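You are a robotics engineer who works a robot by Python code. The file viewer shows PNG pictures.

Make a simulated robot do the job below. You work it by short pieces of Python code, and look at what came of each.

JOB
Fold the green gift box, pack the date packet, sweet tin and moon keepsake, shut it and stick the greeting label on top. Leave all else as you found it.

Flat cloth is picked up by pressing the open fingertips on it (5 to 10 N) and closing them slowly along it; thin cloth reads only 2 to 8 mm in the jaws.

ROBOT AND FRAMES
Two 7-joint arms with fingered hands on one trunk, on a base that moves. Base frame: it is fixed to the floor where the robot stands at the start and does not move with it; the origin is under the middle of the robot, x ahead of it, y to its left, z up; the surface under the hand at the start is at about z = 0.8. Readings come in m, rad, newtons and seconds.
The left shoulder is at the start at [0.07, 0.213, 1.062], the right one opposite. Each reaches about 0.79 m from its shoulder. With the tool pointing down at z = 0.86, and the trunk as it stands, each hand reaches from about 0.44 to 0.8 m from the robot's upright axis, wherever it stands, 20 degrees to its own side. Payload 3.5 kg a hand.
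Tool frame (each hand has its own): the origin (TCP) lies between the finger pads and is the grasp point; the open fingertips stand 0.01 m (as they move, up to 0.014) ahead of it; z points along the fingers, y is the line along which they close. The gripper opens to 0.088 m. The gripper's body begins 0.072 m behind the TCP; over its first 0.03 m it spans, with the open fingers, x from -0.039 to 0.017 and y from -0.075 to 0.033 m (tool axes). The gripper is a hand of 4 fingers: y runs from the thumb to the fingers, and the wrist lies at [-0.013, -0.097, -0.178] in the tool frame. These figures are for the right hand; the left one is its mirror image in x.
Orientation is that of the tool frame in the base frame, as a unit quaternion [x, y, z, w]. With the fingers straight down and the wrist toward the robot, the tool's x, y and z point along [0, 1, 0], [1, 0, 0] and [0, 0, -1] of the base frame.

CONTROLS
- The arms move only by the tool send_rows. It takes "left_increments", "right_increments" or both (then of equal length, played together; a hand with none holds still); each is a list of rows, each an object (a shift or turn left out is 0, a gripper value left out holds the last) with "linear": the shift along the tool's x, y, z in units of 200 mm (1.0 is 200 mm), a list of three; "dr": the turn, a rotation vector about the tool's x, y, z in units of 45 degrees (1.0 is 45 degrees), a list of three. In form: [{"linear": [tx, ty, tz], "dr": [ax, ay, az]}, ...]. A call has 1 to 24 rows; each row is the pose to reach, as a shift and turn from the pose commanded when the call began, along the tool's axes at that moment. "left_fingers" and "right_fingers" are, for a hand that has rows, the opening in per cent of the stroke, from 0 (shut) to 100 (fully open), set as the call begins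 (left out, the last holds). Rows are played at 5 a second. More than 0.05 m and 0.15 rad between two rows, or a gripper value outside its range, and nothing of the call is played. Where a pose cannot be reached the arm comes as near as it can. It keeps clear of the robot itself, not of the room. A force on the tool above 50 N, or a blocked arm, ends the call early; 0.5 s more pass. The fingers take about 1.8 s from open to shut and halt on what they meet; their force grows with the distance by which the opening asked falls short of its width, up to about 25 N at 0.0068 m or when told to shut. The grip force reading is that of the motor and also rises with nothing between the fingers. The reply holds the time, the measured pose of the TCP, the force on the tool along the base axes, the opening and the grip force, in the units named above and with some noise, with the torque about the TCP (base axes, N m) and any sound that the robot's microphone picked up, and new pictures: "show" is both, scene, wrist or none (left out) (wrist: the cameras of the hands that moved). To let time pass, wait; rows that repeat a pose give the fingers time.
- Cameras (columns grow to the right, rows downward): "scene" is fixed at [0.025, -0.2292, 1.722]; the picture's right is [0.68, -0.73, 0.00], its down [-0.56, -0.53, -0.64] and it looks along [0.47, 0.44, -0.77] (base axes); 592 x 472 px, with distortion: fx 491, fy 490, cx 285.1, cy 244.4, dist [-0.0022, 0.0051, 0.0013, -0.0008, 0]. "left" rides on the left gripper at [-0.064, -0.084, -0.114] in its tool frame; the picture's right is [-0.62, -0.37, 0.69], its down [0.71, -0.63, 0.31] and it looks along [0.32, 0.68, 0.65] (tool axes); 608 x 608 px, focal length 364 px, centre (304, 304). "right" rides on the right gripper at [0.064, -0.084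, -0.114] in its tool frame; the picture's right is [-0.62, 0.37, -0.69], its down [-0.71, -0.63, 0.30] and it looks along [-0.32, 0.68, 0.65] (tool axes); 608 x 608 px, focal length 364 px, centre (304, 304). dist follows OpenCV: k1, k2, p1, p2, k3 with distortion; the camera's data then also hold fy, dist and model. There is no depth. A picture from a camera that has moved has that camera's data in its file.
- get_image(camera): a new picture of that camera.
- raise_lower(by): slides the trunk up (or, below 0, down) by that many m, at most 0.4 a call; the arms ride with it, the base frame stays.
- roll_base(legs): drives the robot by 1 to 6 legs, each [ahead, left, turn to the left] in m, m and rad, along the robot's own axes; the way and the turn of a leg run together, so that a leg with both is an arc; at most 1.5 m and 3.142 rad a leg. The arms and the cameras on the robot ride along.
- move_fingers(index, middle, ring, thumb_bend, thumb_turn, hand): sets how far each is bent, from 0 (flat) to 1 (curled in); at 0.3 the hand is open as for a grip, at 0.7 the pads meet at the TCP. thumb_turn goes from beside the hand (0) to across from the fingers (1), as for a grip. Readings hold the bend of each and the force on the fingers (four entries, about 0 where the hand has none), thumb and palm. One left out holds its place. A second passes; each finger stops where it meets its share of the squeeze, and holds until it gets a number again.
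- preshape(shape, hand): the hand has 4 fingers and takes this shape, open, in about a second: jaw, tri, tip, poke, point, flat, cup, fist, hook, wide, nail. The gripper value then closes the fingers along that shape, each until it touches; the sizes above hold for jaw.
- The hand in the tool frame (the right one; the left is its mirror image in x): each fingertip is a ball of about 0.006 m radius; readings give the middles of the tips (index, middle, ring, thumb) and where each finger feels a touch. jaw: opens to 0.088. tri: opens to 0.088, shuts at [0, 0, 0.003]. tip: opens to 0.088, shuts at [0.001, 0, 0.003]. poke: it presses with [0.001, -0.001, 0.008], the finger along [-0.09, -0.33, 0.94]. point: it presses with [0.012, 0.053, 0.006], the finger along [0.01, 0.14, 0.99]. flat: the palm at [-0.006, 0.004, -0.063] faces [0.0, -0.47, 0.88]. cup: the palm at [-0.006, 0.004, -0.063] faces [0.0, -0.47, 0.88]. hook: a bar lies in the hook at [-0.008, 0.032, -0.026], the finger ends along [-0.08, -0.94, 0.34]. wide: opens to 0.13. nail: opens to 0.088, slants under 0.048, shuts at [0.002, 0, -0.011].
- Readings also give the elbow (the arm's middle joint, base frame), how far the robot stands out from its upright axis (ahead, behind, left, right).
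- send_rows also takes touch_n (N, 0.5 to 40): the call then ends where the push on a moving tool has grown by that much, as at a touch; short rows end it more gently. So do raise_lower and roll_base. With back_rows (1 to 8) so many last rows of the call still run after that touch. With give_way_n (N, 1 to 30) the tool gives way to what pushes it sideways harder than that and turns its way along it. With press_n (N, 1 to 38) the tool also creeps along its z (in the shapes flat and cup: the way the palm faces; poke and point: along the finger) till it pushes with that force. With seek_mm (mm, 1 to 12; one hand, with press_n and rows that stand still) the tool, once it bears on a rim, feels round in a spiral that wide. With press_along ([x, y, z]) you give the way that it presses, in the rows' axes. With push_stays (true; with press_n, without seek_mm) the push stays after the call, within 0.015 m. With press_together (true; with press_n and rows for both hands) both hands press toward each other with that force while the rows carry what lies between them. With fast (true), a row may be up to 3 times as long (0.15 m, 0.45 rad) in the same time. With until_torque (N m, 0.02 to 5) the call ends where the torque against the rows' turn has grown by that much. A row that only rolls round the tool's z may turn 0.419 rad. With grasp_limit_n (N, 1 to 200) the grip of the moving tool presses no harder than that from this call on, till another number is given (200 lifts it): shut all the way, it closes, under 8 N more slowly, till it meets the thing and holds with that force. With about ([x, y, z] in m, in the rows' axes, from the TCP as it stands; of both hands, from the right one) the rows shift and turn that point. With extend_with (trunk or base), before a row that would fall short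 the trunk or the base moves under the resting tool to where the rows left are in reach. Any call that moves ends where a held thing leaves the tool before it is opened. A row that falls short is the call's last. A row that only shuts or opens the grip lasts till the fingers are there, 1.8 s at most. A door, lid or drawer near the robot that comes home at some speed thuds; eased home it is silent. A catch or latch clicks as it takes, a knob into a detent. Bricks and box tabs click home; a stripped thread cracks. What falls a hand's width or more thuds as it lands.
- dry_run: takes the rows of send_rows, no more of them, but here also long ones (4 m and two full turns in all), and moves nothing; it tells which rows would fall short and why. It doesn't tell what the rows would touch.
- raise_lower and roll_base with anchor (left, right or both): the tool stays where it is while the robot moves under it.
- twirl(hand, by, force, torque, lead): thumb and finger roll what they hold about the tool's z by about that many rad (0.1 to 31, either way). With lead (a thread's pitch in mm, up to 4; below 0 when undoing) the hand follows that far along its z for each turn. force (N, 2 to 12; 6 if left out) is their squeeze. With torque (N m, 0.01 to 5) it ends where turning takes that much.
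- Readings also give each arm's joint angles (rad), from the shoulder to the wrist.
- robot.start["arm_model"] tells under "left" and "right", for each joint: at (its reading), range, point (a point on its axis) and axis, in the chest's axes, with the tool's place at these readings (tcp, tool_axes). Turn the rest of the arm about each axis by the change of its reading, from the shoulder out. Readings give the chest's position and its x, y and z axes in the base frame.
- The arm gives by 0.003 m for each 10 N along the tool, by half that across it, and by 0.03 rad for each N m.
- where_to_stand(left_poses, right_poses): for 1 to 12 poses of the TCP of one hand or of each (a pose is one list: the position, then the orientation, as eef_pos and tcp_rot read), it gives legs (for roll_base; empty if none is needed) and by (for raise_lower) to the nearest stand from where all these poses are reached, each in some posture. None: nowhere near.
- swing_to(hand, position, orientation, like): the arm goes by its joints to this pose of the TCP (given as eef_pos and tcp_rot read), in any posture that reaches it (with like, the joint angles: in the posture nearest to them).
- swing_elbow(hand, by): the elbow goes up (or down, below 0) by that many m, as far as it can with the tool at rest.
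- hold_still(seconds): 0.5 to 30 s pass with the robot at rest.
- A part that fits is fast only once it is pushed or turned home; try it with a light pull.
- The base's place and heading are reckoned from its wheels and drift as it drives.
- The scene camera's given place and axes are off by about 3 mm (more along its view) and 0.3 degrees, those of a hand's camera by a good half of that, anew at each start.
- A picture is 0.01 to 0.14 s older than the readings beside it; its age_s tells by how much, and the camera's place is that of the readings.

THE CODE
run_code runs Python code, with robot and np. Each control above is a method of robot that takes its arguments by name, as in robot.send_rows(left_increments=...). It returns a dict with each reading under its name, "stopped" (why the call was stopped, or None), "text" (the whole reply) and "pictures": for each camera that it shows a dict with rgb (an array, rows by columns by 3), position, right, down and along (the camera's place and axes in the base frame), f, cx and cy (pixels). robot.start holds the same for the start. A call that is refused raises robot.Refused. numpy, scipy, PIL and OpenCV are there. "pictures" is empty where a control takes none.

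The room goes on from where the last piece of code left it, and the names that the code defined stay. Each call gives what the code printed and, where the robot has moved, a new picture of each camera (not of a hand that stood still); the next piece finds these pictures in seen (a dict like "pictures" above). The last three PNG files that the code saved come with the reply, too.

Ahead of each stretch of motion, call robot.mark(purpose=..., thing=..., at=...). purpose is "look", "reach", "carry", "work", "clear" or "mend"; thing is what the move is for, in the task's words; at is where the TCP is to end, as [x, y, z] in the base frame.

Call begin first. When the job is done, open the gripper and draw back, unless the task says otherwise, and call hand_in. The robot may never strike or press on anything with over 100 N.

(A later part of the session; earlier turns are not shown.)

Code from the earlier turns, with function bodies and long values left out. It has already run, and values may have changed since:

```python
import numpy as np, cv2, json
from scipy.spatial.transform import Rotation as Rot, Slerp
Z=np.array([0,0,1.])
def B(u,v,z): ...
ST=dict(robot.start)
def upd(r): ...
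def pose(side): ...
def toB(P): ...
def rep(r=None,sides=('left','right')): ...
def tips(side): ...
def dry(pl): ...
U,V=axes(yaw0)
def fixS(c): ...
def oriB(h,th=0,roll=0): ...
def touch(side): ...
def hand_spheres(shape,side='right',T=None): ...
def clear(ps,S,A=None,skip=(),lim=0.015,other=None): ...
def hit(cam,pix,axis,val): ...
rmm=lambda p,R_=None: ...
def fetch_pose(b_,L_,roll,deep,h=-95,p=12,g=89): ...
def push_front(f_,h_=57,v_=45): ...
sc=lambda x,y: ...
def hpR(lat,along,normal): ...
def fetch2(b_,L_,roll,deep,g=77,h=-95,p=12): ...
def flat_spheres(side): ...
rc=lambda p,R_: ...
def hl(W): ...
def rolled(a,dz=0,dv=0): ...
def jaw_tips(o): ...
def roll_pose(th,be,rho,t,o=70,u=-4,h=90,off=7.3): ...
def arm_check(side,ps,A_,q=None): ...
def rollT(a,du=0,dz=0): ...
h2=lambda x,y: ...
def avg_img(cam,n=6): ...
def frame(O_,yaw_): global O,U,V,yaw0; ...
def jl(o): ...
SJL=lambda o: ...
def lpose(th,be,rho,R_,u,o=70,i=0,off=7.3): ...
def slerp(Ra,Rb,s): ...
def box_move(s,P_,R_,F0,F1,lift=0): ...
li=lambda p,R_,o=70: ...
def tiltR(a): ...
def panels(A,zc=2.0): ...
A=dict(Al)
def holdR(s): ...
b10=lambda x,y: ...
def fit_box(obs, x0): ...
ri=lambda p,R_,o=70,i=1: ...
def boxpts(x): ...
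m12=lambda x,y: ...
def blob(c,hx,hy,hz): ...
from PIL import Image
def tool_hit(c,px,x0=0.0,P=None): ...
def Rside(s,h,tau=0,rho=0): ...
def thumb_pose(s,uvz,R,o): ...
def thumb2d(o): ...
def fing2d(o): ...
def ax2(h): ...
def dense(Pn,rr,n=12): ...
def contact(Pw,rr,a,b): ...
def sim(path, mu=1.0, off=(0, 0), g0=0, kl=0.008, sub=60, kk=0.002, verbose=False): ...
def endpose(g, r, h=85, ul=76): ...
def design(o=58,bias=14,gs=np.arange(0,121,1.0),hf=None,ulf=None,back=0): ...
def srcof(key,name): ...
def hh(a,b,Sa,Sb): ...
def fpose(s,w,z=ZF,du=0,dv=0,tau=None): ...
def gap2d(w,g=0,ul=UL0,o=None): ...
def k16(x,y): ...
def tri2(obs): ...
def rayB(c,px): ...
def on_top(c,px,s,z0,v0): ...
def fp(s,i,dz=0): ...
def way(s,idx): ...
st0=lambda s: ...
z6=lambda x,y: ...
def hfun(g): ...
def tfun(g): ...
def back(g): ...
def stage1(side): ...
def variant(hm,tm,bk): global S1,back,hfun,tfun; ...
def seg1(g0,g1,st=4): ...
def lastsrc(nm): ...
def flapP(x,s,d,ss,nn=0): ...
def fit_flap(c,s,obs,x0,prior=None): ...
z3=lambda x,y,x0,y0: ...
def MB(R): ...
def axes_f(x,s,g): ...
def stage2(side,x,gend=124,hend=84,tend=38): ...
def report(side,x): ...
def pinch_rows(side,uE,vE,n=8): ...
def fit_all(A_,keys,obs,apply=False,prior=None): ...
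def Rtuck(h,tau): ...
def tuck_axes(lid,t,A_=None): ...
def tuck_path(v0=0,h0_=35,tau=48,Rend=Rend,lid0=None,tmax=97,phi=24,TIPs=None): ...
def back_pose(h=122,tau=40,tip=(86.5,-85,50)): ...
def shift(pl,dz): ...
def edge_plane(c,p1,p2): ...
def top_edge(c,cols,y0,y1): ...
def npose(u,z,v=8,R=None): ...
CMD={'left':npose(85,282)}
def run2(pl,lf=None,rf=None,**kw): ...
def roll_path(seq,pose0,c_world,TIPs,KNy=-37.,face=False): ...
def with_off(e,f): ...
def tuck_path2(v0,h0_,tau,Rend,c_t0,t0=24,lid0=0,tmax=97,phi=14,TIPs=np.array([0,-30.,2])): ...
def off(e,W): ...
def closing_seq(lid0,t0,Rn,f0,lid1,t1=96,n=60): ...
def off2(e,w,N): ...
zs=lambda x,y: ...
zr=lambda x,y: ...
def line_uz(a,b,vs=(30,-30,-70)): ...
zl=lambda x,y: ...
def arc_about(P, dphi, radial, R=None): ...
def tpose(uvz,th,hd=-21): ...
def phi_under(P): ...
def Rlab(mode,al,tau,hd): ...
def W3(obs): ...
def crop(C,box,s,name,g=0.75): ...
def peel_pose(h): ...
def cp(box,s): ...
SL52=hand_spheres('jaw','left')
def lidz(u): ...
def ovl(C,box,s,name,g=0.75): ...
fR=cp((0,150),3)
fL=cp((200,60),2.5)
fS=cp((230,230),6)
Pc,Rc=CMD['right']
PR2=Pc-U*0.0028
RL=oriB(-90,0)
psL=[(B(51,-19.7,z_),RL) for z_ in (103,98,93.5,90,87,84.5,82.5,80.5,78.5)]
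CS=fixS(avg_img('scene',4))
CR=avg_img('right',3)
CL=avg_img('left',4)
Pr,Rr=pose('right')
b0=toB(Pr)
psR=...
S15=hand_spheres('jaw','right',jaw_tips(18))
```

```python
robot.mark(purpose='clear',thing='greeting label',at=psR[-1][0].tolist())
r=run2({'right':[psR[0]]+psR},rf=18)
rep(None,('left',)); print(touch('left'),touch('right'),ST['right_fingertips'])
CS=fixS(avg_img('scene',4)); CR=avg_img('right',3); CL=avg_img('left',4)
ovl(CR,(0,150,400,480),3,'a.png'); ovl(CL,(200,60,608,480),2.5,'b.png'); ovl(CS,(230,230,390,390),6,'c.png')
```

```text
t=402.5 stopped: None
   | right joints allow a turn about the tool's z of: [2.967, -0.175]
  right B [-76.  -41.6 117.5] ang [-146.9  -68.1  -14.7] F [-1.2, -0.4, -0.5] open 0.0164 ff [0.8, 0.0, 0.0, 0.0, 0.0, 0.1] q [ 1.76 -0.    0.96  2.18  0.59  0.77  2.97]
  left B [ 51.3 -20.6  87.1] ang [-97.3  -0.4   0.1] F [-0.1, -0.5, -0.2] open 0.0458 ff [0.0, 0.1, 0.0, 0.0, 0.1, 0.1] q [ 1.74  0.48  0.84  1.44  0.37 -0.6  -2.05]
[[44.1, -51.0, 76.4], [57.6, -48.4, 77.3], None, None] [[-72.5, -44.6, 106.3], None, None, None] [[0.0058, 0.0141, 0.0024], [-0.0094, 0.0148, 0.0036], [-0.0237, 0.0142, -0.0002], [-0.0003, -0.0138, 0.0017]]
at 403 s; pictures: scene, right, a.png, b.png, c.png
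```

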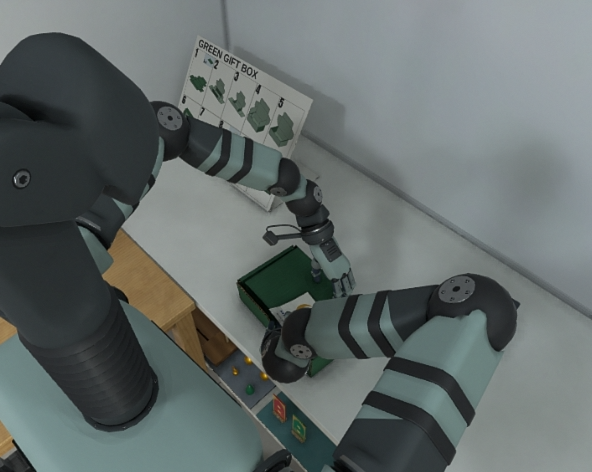

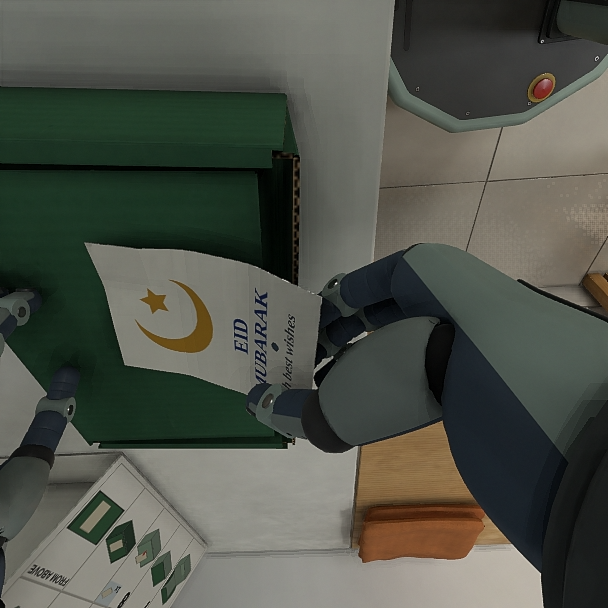

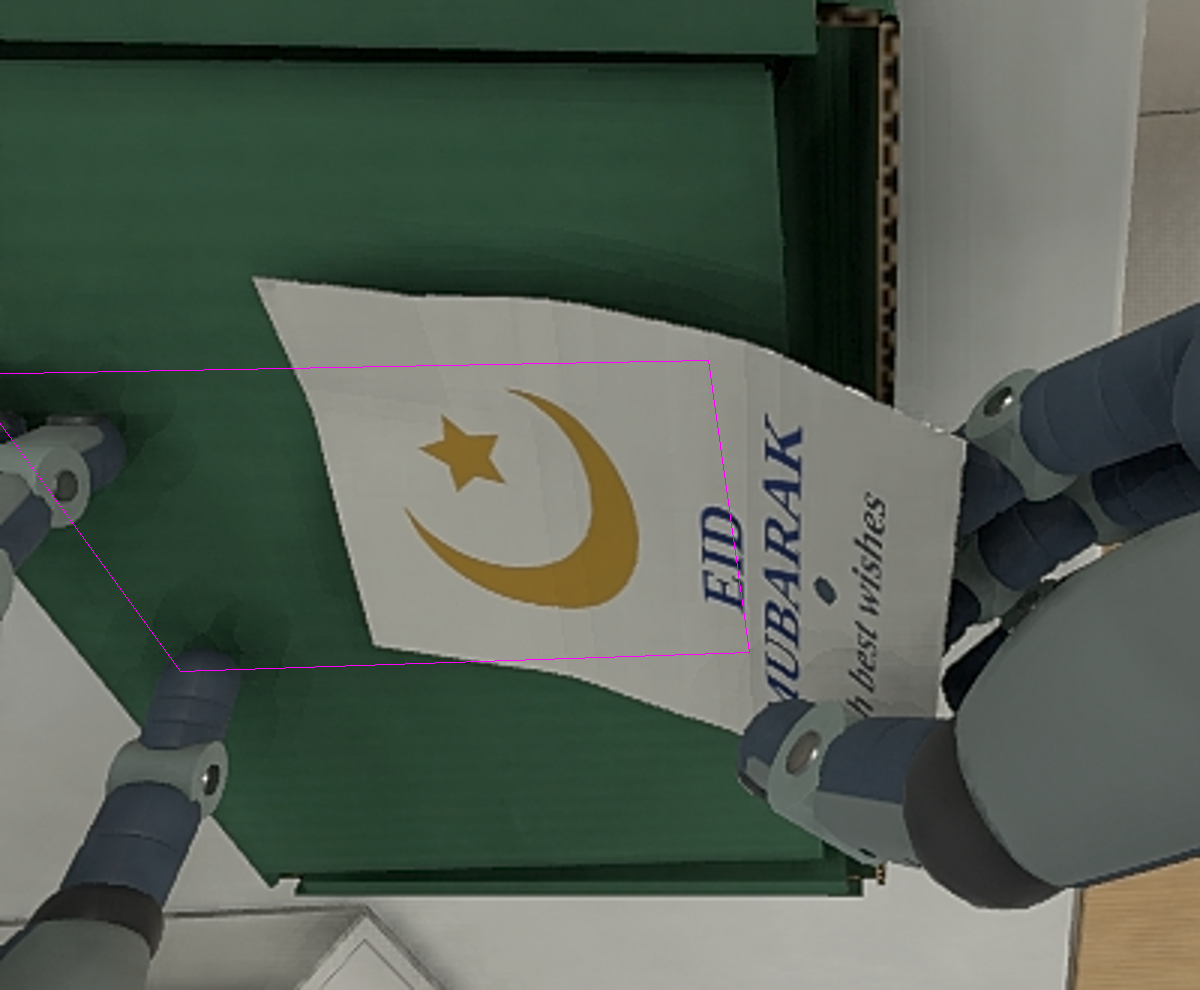

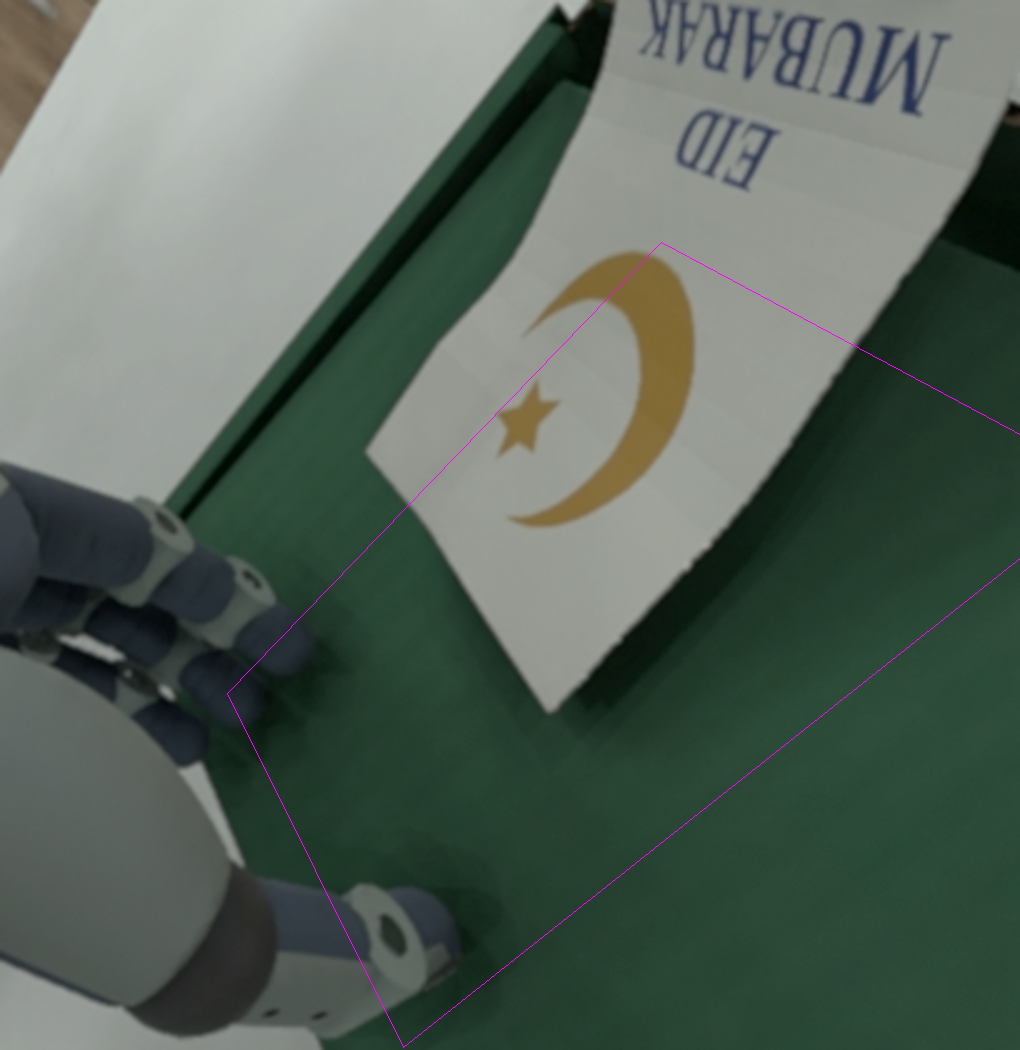

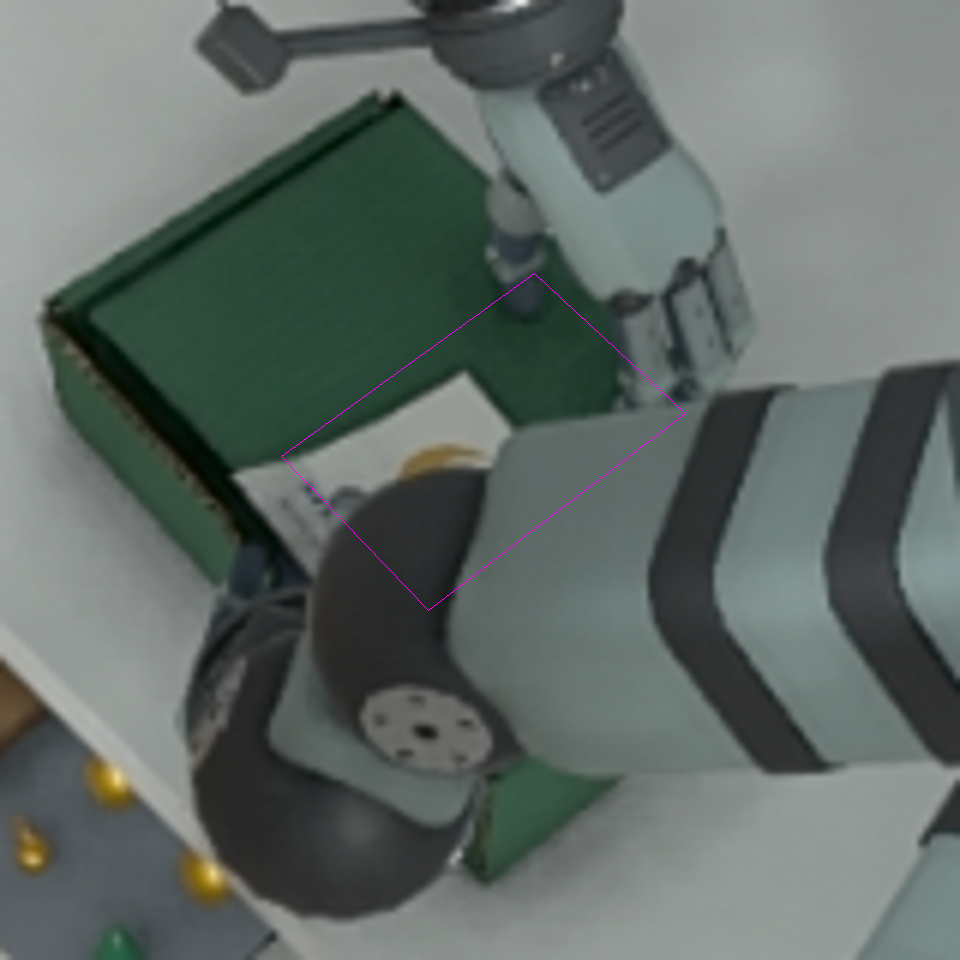

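```python
print('fr',tri2([(CR,fR(252,276)),(CL,fL(365,452))]))
print('fl',tri2([(CR,fR(374,645)),(CL,fL(549,714)),(CS,fS(467,370))]))
print('far kink',tri2([(CR,fR(314,412)),(CL,fL(432,537))]))
print('nl on z=108',hit(CS,fS(232,473),2,108),hit(CS,fS(232,473),2,112))
print('nr',[hit(CR,fR(965,437),2,z_) for z_ in (100,104,108)])
print('right edge',tri2([(CR,fR(548,298)),(CL,fL(515,258))]),tri2([(CR,fR(760,345)),(CL,fL(600,75))]))
print('left edge',tri2([(CR,fR(572,677)),(CL,fL(745,505))]))
print(np.round([toB(t) for t in tips('right')],1), ST['right_bend'])
Image.fromarray((np.clip(CL['rgb']/255.,0,1)**0.75*255).astype(np.uint8)).crop((300,0,608,360)).resize((924,1080),Image.BICUBIC).save('a.png')
```

```text
fr (array([ 11.5, -76.4,  74.1]), [1.4, 1.4])
fl (array([14.6, -1.2, 83.2]), [1.3, 1.6, 0.4])
far kink (array([ 12.8, -49. ,  72.5]), [1.5, 1.5])
nl on z=108 [-82.1   4.3 108. ] [-83.6   2.3 112. ]
nr [array([-90.5, -69. , 100. ]), array([-90.2, -72.5, 104. ]), array([-89.9, -76.1, 108. ])]
right edge (array([-32.7, -75.3,  78. ]), [2.0, 2.0]) (array([-62.7, -75.7,  88.9]), [0.3, 0.3])
left edge (array([-22.9,   0.1,  89.7]), [0.9, 0.9])
[[-76.  -44.2 102.3]
 [-85.  -32.3 105.2]
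 [-96.4 -24.3 110.4]
 [-69.9 -40.2 129.9]] [0.63, 0.63, 0.63, 0.63, 1.0]
at 403 s; pictures: a.png
```

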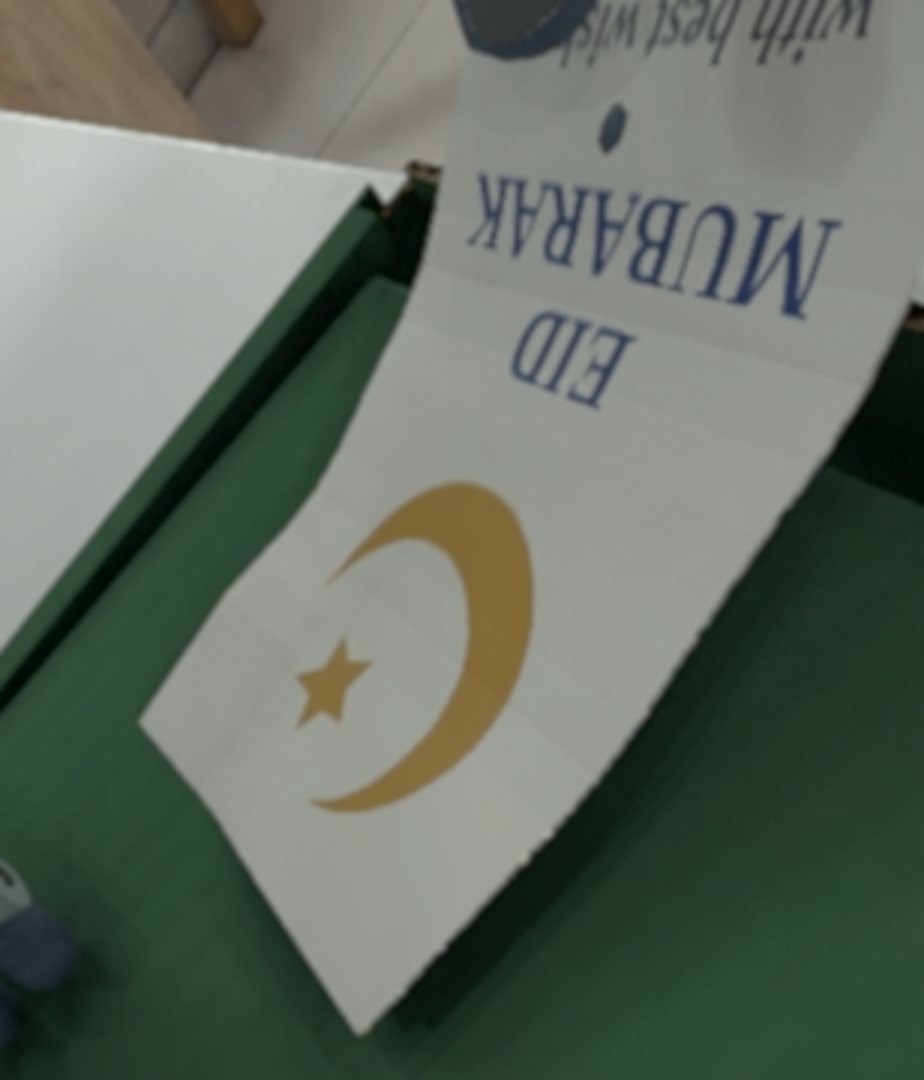

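```python
robot.mark(purpose='mend',thing='greeting label',at=pose('right')[0].tolist())
r=upd(robot.move_fingers(index=0.71,middle=0.705,ring=0.6,thumb_bend=0.71,hand='right')); rep(r,('right',))
print(ST['right_bend'],ST['right_fingertips'],touch('right'),ST['right_gripper_force'])
CS=fixS(avg_img('scene',4)); CR=avg_img('right',3); CL=avg_img('left',4)
ovl(CR,(0,150,400,480),3,'a.png'); ovl(CL,(200,0,608,420),2.5,'b.png'); ovl(CS,(230,230,390,390),6,'c.png')
```

```text
t=404.0 stopped: None
  right B [-75.9 -41.7 117.2] ang [-147.   -67.9  -14.8] F [0.8, 0.2, 0.6] open 0.0001 ff [1.4, 0.3, 0.1, 0.1, 1.0, 0.1] q [ 1.76 -0.    0.96  2.18  0.6   0.77  2.97]
[0.7, 0.7, 0.6, 0.71, 1.0] [[0.0046, 0.0057, 0.0028], [-0.0084, 0.0058, 0.0027], [-0.0232, 0.0183, -0.0003], [0.0009, -0.0063, 0.0019]] [[-71.6, -41.8, 114.4], None, None, [-73.8, -41.2, 117.0]] 1.3
at 404 s; pictures: scene, right, a.png, b.png, c.png
```

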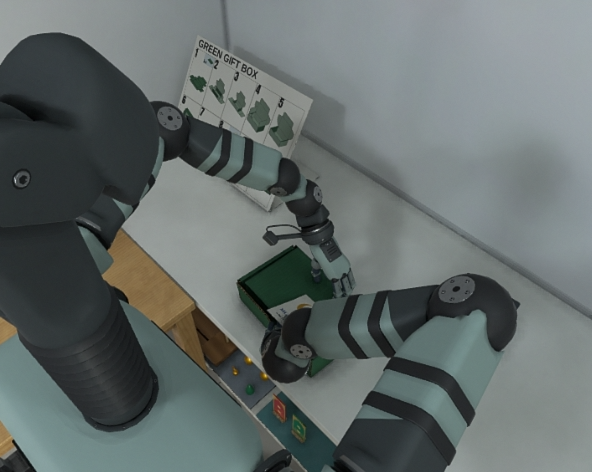

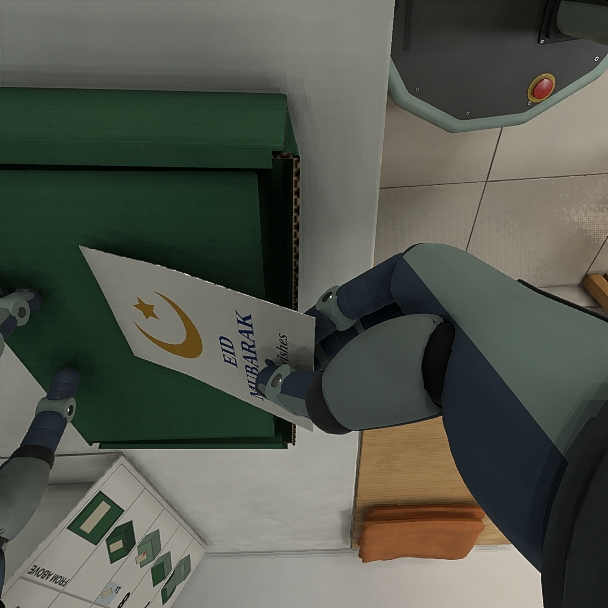

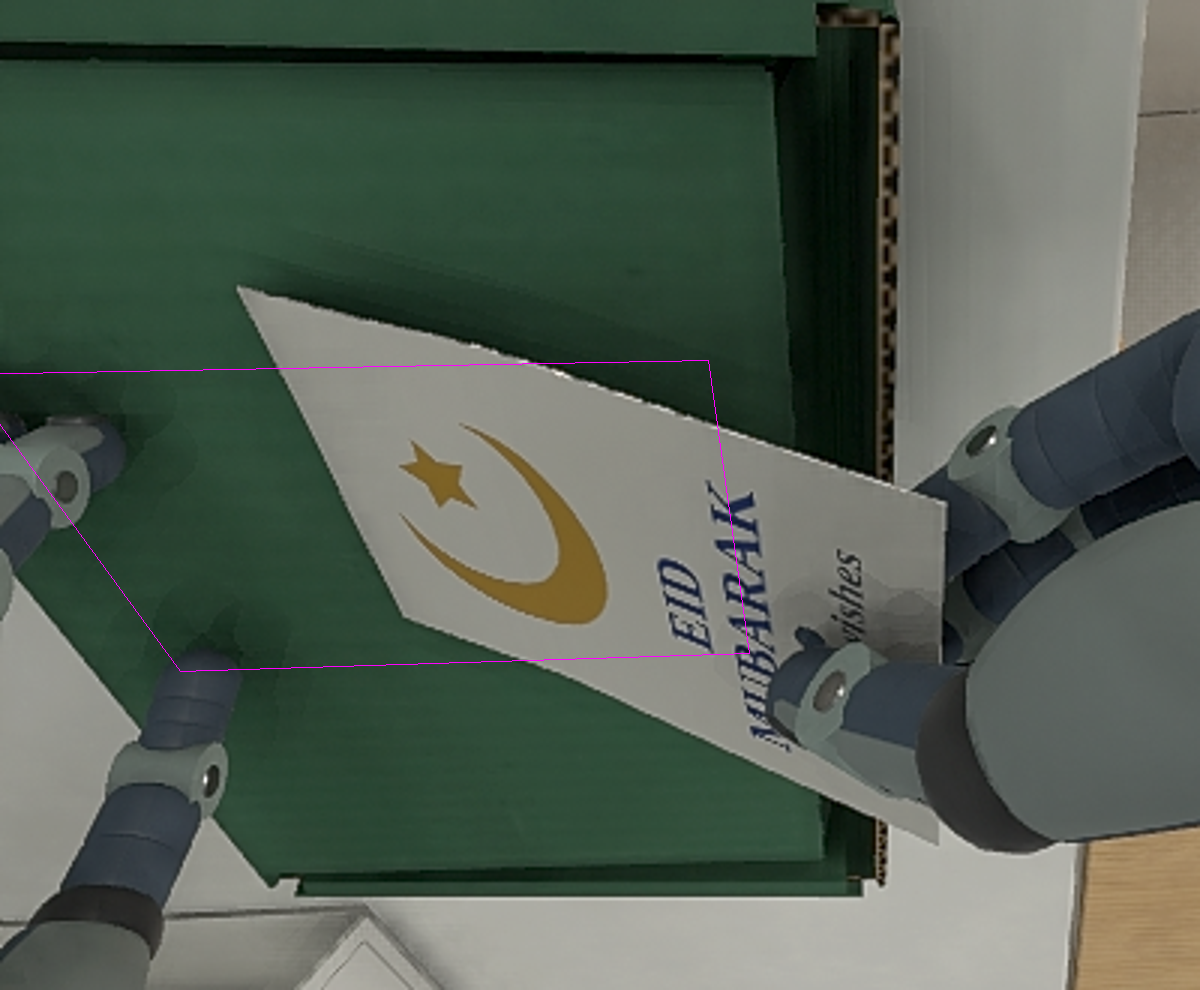

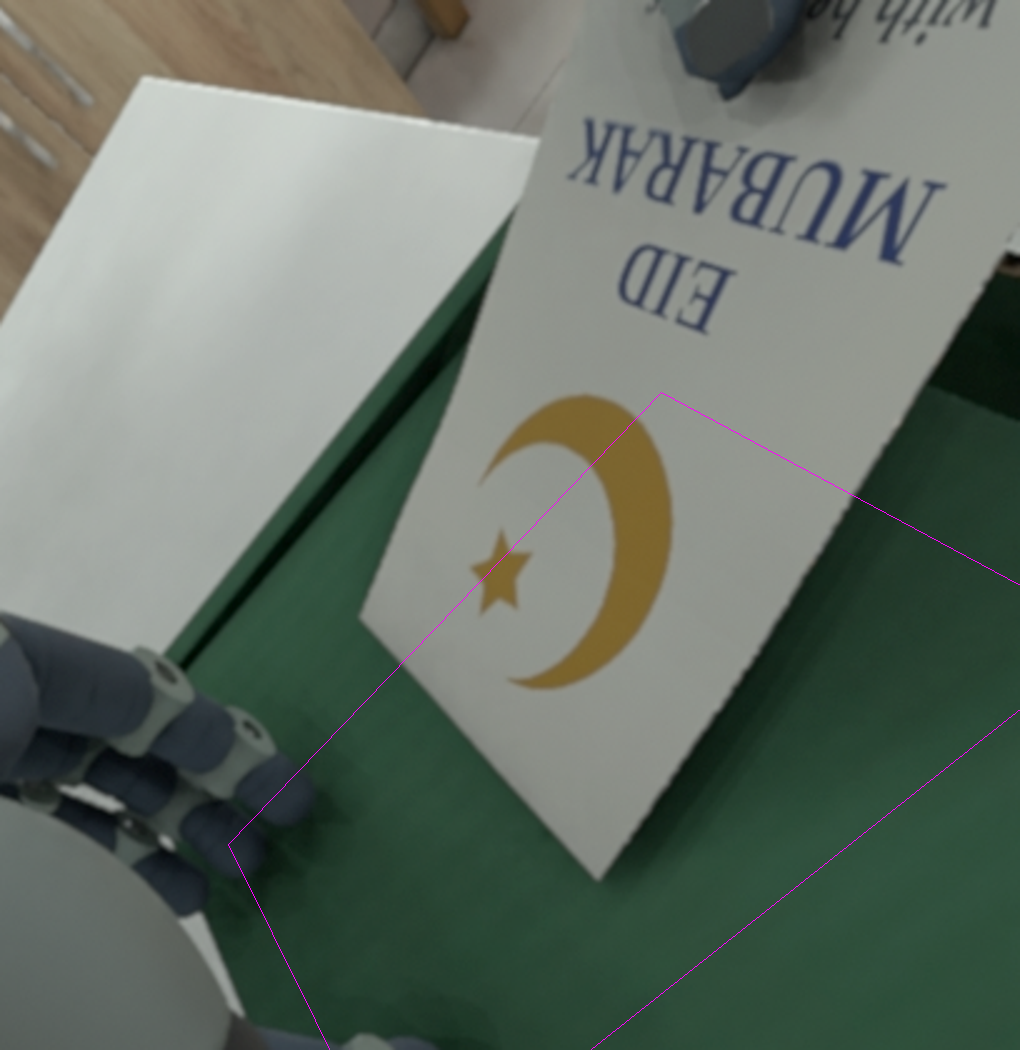

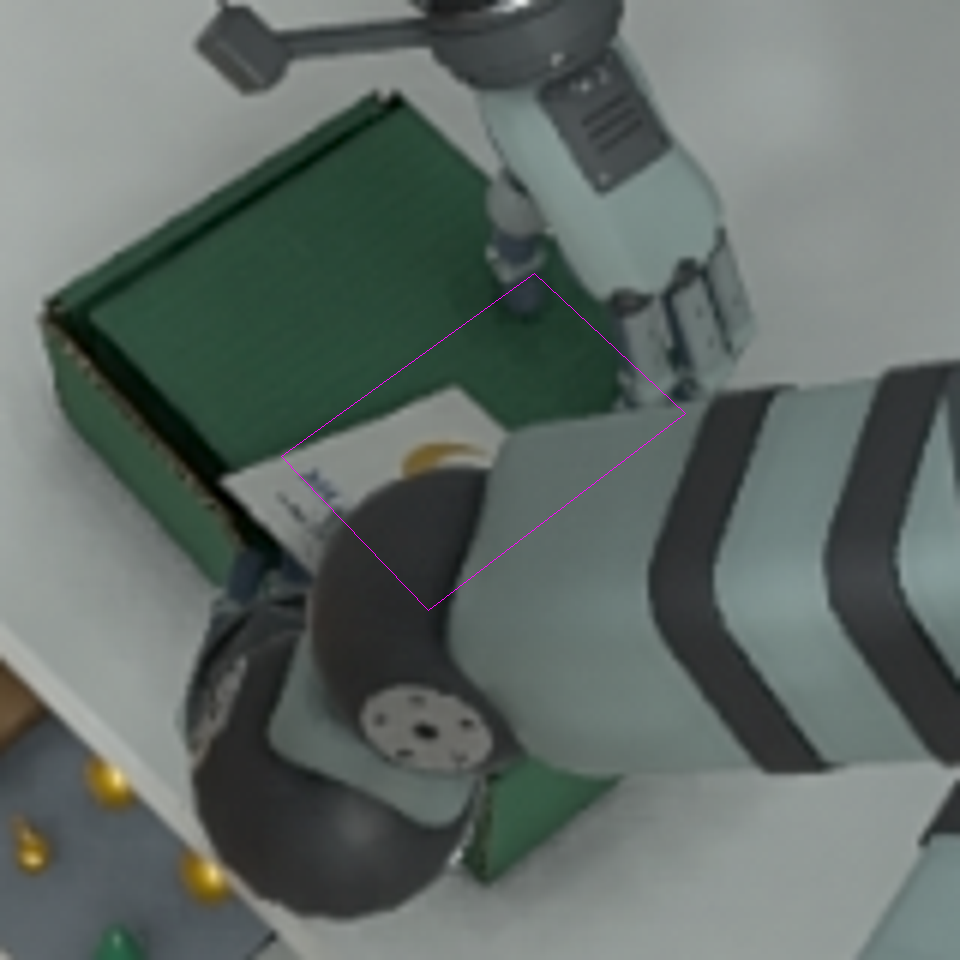

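```python
fL=cp((200,0),2.5)
fr=tri2([(CR,fR(237,286)),(CL,fL(359,616))]); fl=tri2([(CR,fR(404,617)),(CL,fL(598,882)),(CS,fS(456,386))]); nl=tri2([(CR,fR(938,846)),(CS,fS(221,480))])
print(fr,fl,nl)
print(hit(CR,fR(237,286),2,73.5),hit(CR,fR(404,617),2,73.5),hit(CL,fL(359,616),2,73.5),hit(CL,fL(598,882),2,73.5))
print('left edge mid',tri2([(CR,fR(938,846)),(CS,fS(221,480))]))
for px in [(598,882),(800,590),(1000,262)]:
    print([hit(CL,fL(*px),1,v_) for v_ in (-2,0,2)])
print(toB(pose('right')[0]))
```

```text
(array([ 14.1, -74.9,  74.4]), [1.4, 1.4]) (array([12.4,  1.1, 74.1]), [1.6, 1.3, 0.6]) (array([-90. ,  -1.9, 122.5]), [1.7, 1.7])
[ 16.4 -74.2  73.5] [14.8  2.7 73.5] [ 13.  -74.8  73.5] [11.3  1.5 73.5]
left edge mid (array([-90. ,  -1.9, 122.5]), [1.7, 1.7])
[array([12.8, -2. , 66.1]), array([11.9,  0. , 70.3]), array([11.1,  2. , 74.5])]
[array([-33.6,  -2. ,  87.9]), array([-33. ,   0. ,  91.4]), array([-32.4,   2. ,  94.9])]
[array([-64.5,  -2. , 106.9]), array([-63. ,   0. , 109.8]), array([-61.4,   2. , 112.7])]
[-75.8663 -41.6797 117.2   ]
at 404 s; pictures: none, as the robot has not moved
```

```python
Pr,Rr=pose('right'); CMD.pop('right',None); CMD.pop('left',None)
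Rp3=Rot.from_euler('z',-1.2,degrees=True).as_matrix()@Rr
SR1=hand_spheres('jaw','right')
psR=[(B(*p),R_) for p,R_ in [((-75,-41.3,121),Rr),((-71,-39.8,126),Rr),((-62,-36.5,130),Rr),((-50,-32,131),Rp3),((-38,-27.5,130),Rp3),((-29,-24,127),Rp3),((-25,-22.8,122),Rp3),((-24.5,-22.6,117),Rp3),((-25.7,-22.6,112),Rp3),((-26.7,-22.6,108),Rp3),((-27,-22.6,106),Rp3)]]
RL=oriB(-90,0)
psL=[(B(51,-19.7,z_),RL) for z_ in (94,104,112,116,116,115,113,110,106,103,101)]
print(clear(psR,SR1,A,other=(SL52,psL),lim=0.03,skip=[n for n in panels(A) if n not in ('lid','f','sr','tr')]))
robot.mark(purpose='mend',thing='greeting label',at=psR[-1][0].tolist())
r=run2({'left':psL,'right':psR})
print(ST['right_fingertips'],touch('right'),ST['right_gripper_force'])
CS=fixS(avg_img('scene',4)); CR=avg_img('right',3); CL=avg_img('left',4)
ovl(CR,(0,150,400,480),3,'a.png'); ovl(CL,(200,60,608,480),2.5,'b.png'); ovl(CS,(230,230,390,390),6,'c.png')
```

```text
{'fingers/f': (3, 10), 'fingers/lid': (11, 10), 'body/f': (16, 10), 'body/lid': (25, 10)}
t=406.5 stopped: None
   | left joints allow a turn about the tool's z of: [2.094, -2.094]
   | right joints allow a turn about the tool's z of: [2.793, -0.524]
  left B [ 50.6 -19.3 100.5] ang [-97.5   0.1  -0.4] F [0.9, 0.1, -0.3] open 0.0458 ff [0.0, 0.1, 0.0, 0.0, 0.0, 0.0] q [ 1.78  0.49  0.84  1.46  0.37 -0.62 -2.03]
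  right B [-25.3 -22.7 107. ] ang [-147.9  -67.9  -14.7] F [0.3, 0.6, 0.9] open 0.0001 ff [1.3, 0.6, 0.0, 0.1, 1.2, 0.1] q [1.73 0.02 0.94 1.99 0.49 0.64 2.82]
[[0.0067, 0.0064, 0.0034], [-0.0083, 0.0074, 0.0024], [-0.0232, 0.0183, -0.0003], [0.0007, -0.0035, 0.0016]] [[-20.2, -26.5, 102.3], [-29.6, -13.8, 107.4], None, [-25.2, -20.1, 105.0]] 1.7
at 407 s; pictures: scene, right, left, a.png, b.png, c.png
```

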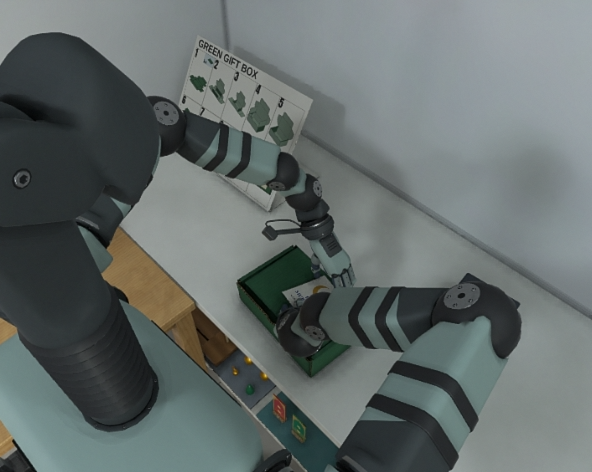

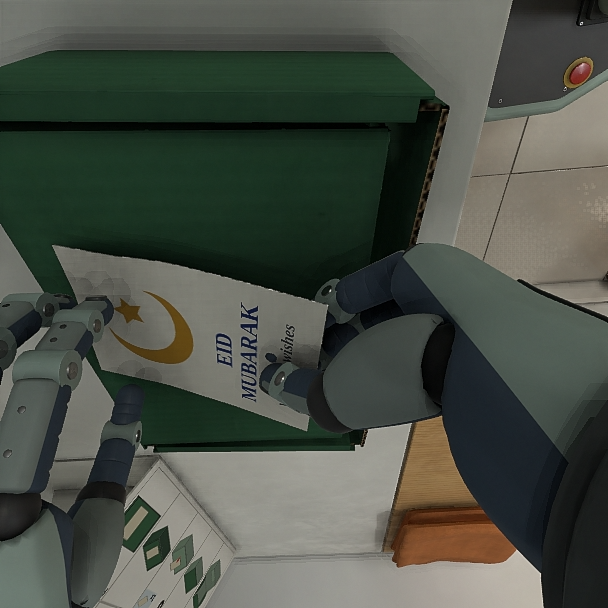

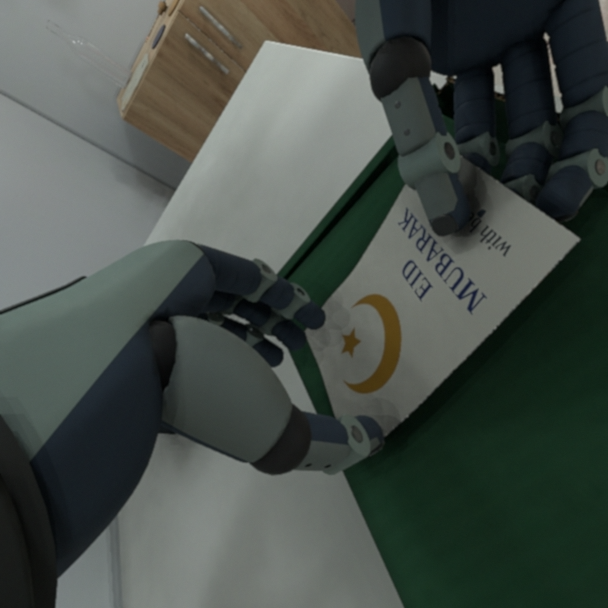

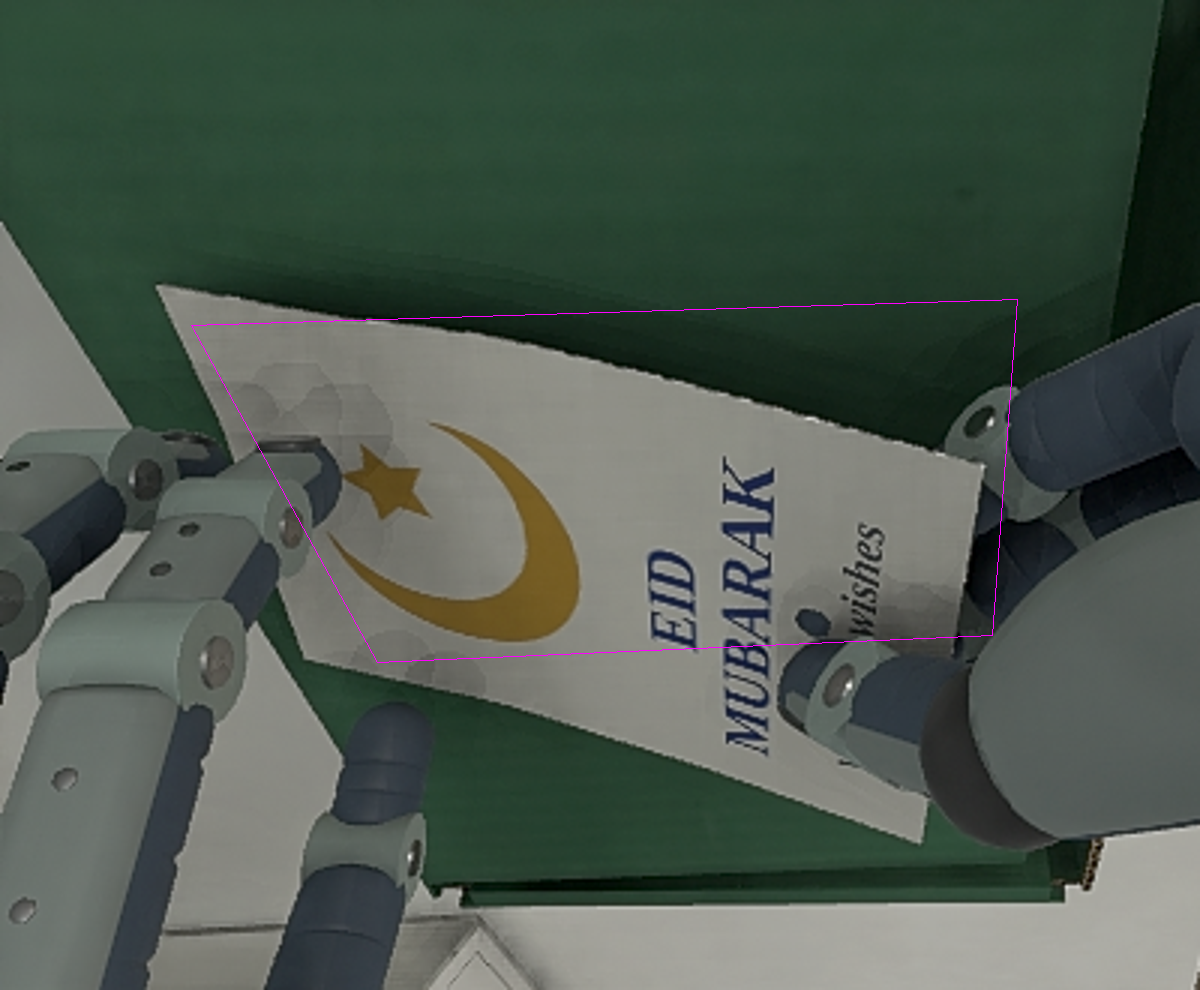

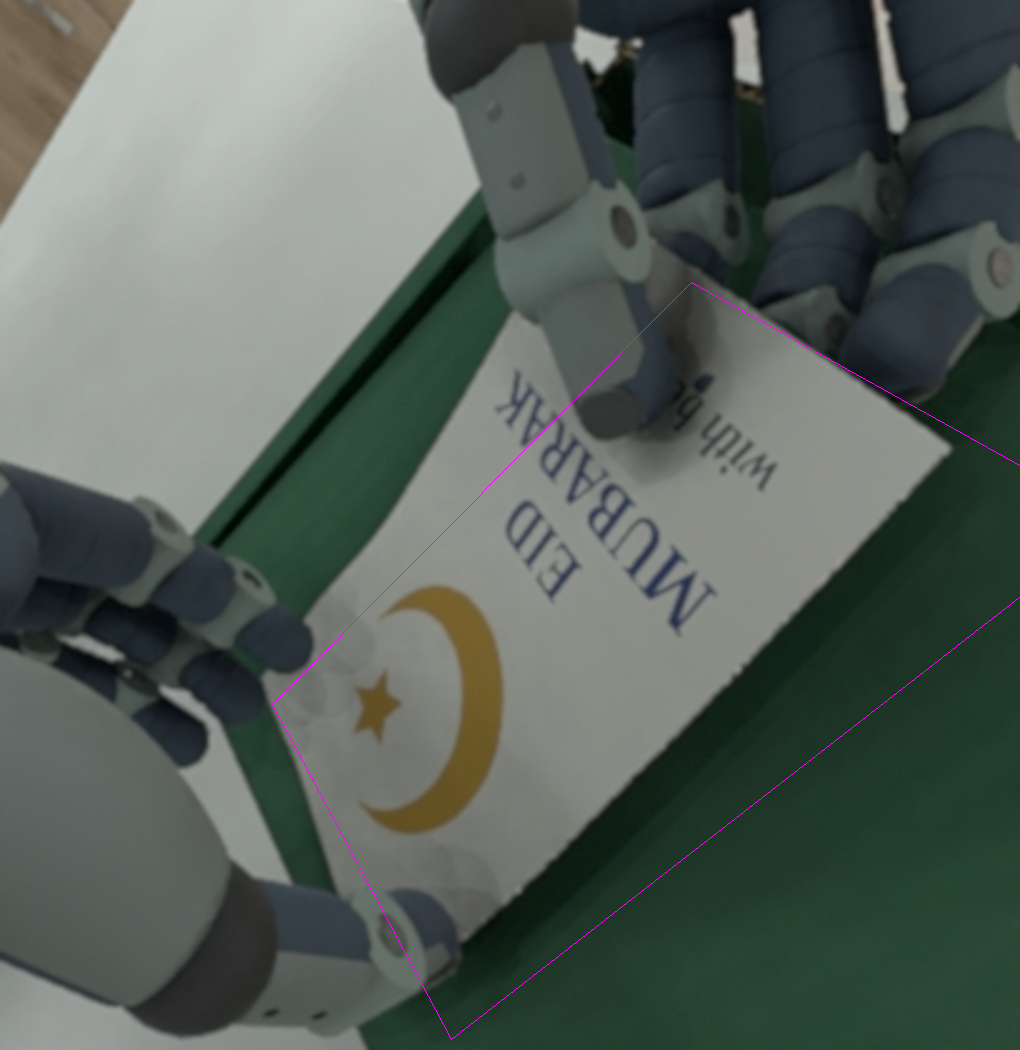

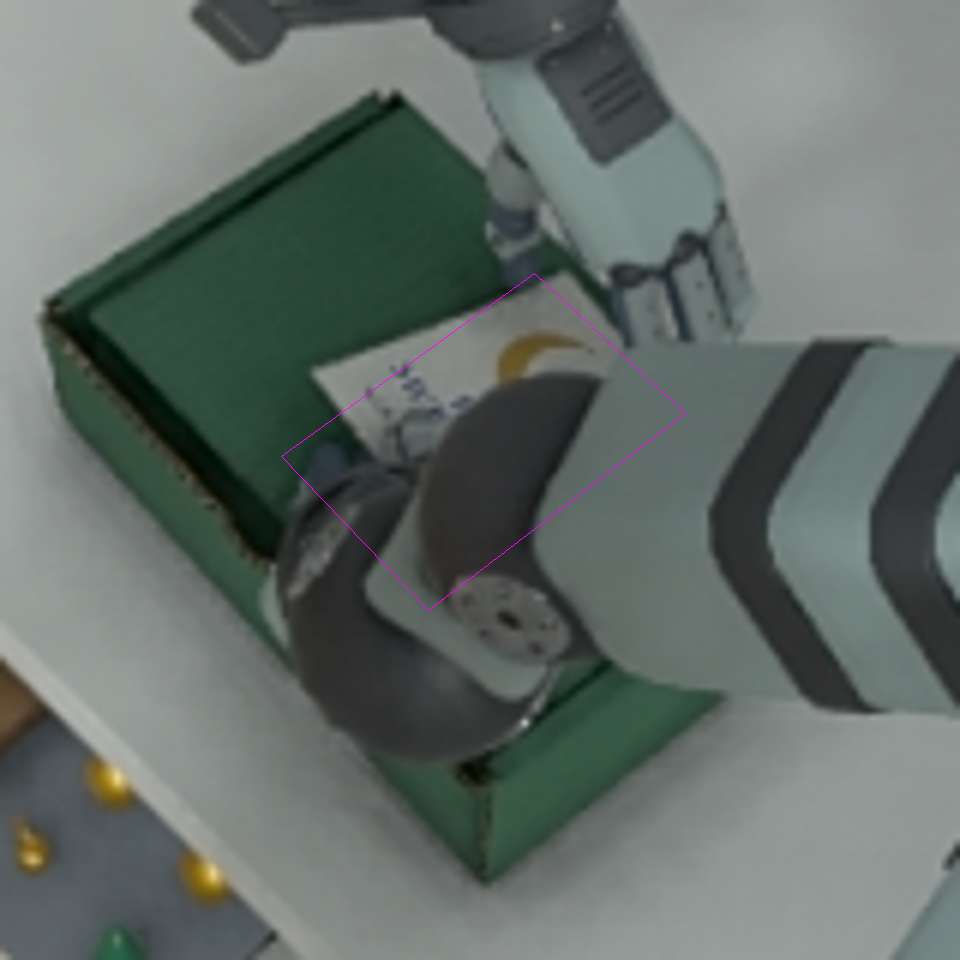

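```python
fL=cp((200,60),2.5)
print('fl',tri2([(CR,fR(304,659)),(CS,fS(565,270))]))
print('nl',tri2([(CR,fR(921,843)),(CL,fL(953,449)),(CS,fS(312,369))]))
print('fr',[hit(CR,fR(156,283),2,z_) for z_ in (75,76,78,80)])
print('nr',[hit(CR,fR(985,465),2,z_) for z_ in (96,100,104)])
print('CL right edge',[hit(CL,fL(*p),2,z_) for p,z_ in (((262,675),76),((303,612),77),((380,528),80))])
print('CL far edge',[hit(CL,fL(*p),2,z_) for p,z_ in (((262,675),76),((295,760),77),((337,888),81))])
print('CL left edge',[[hit(CL,fL(*p),1,v_) for v_ in (10,14)] for p in ((465,942),(700,708),(953,449))])
print(np.round([toB(t) for t in tips('right')],1))
Pr,Rr=pose('right'); print(toB(CR['position']-Rr@np.array([0.064,-0.084,-0.114])))
```

```text
fl (array([71.4,  9.7, 81.1]), [0.8, 0.8])
nl (array([-37.5,  17.7, 112.2]), [0.9, 0.3, 0.6])
fr [array([ 66.1, -65.2,  75. ]), array([ 65.3, -65.9,  76. ]), array([ 63.7, -67.2,  78. ]), array([ 62.1, -68.5,  80. ])]
nr [array([-45. , -50.5,  96. ]), array([-44.6, -54.2, 100. ]), array([-44.2, -57.9, 104. ])]
CL right edge [array([ 62.8, -65.4,  76. ]), array([ 45.8, -68. ,  77. ]), array([ 20.1, -64.8,  80. ])]
CL far edge [array([ 62.8, -65.4,  76. ]), array([ 64.9, -41.4,  77. ]), array([ 67.3, -11.4,  81. ])]
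CL left edge [[array([51.7, 10. , 78.8]), array([47. , 14. , 88.7])], [array([-0.8, 10. , 87.4]), array([-1.6, 14. , 96.7])], [array([-42. ,  10. ,  95.5]), array([-39.9,  14. , 104.2])]]
[[-21.3 -25.4  98.4]
 [-31.6 -14.9 101.6]
 [-46.8  -5.6  96. ]
 [-22.5 -22.2 109.6]]
[-27.3559 -23.3753 106.6074]
at 407 s; pictures: none, as the robot has not moved
```

```python
Pc,Rc=CMD['right']
psR=[(Pc-U*0.001*f_+Z*0.0005*f_,Rot.from_euler('z',5.0*f_,degrees=True).as_matrix()@Rc) for f_ in (0.3,0.7,1.0)]
robot.mark(purpose='mend',thing='greeting label',at=psR[-1][0].tolist())
r=run2({'right':psR})
print(ST['right_fingertips'],touch('right'),ST['right_gripper_force'])
CS=fixS(avg_img('scene',4)); CR=avg_img('right',3); CL=avg_img('left',4)
ovl(CR,(0,150,400,480),3,'a.png'); ovl(CL,(200,60,608,480),2.5,'b.png'); ovl(CS,(230,230,390,390),6,'c.png')
```

```text
t=407.5 stopped: None
   | right joints allow a turn about the tool's z of: [2.793, -0.873]
  right B [-28.  -22.5 106.8] ang [-143.2  -67.9  -14.8] F [-0.8, 0.4, 0.4] open 0.0001 ff [1.3, 0.6, 0.0, 0.1, 1.2, 0.0] q [1.74 0.06 0.91 2.   0.4  0.58 2.68]
[[0.0067, 0.0064, 0.0034], [-0.0083, 0.0074, 0.0024], [-0.0232, 0.0183, -0.0003], [0.0007, -0.0035, 0.0016]] [[-23.1, -24.7, 101.5], [-32.8, -14.2, 107.0], None, [-28.5, -20.4, 105.3]] 2.2
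at 408 s; pictures: scene, right, a.png, b.png, c.png
```

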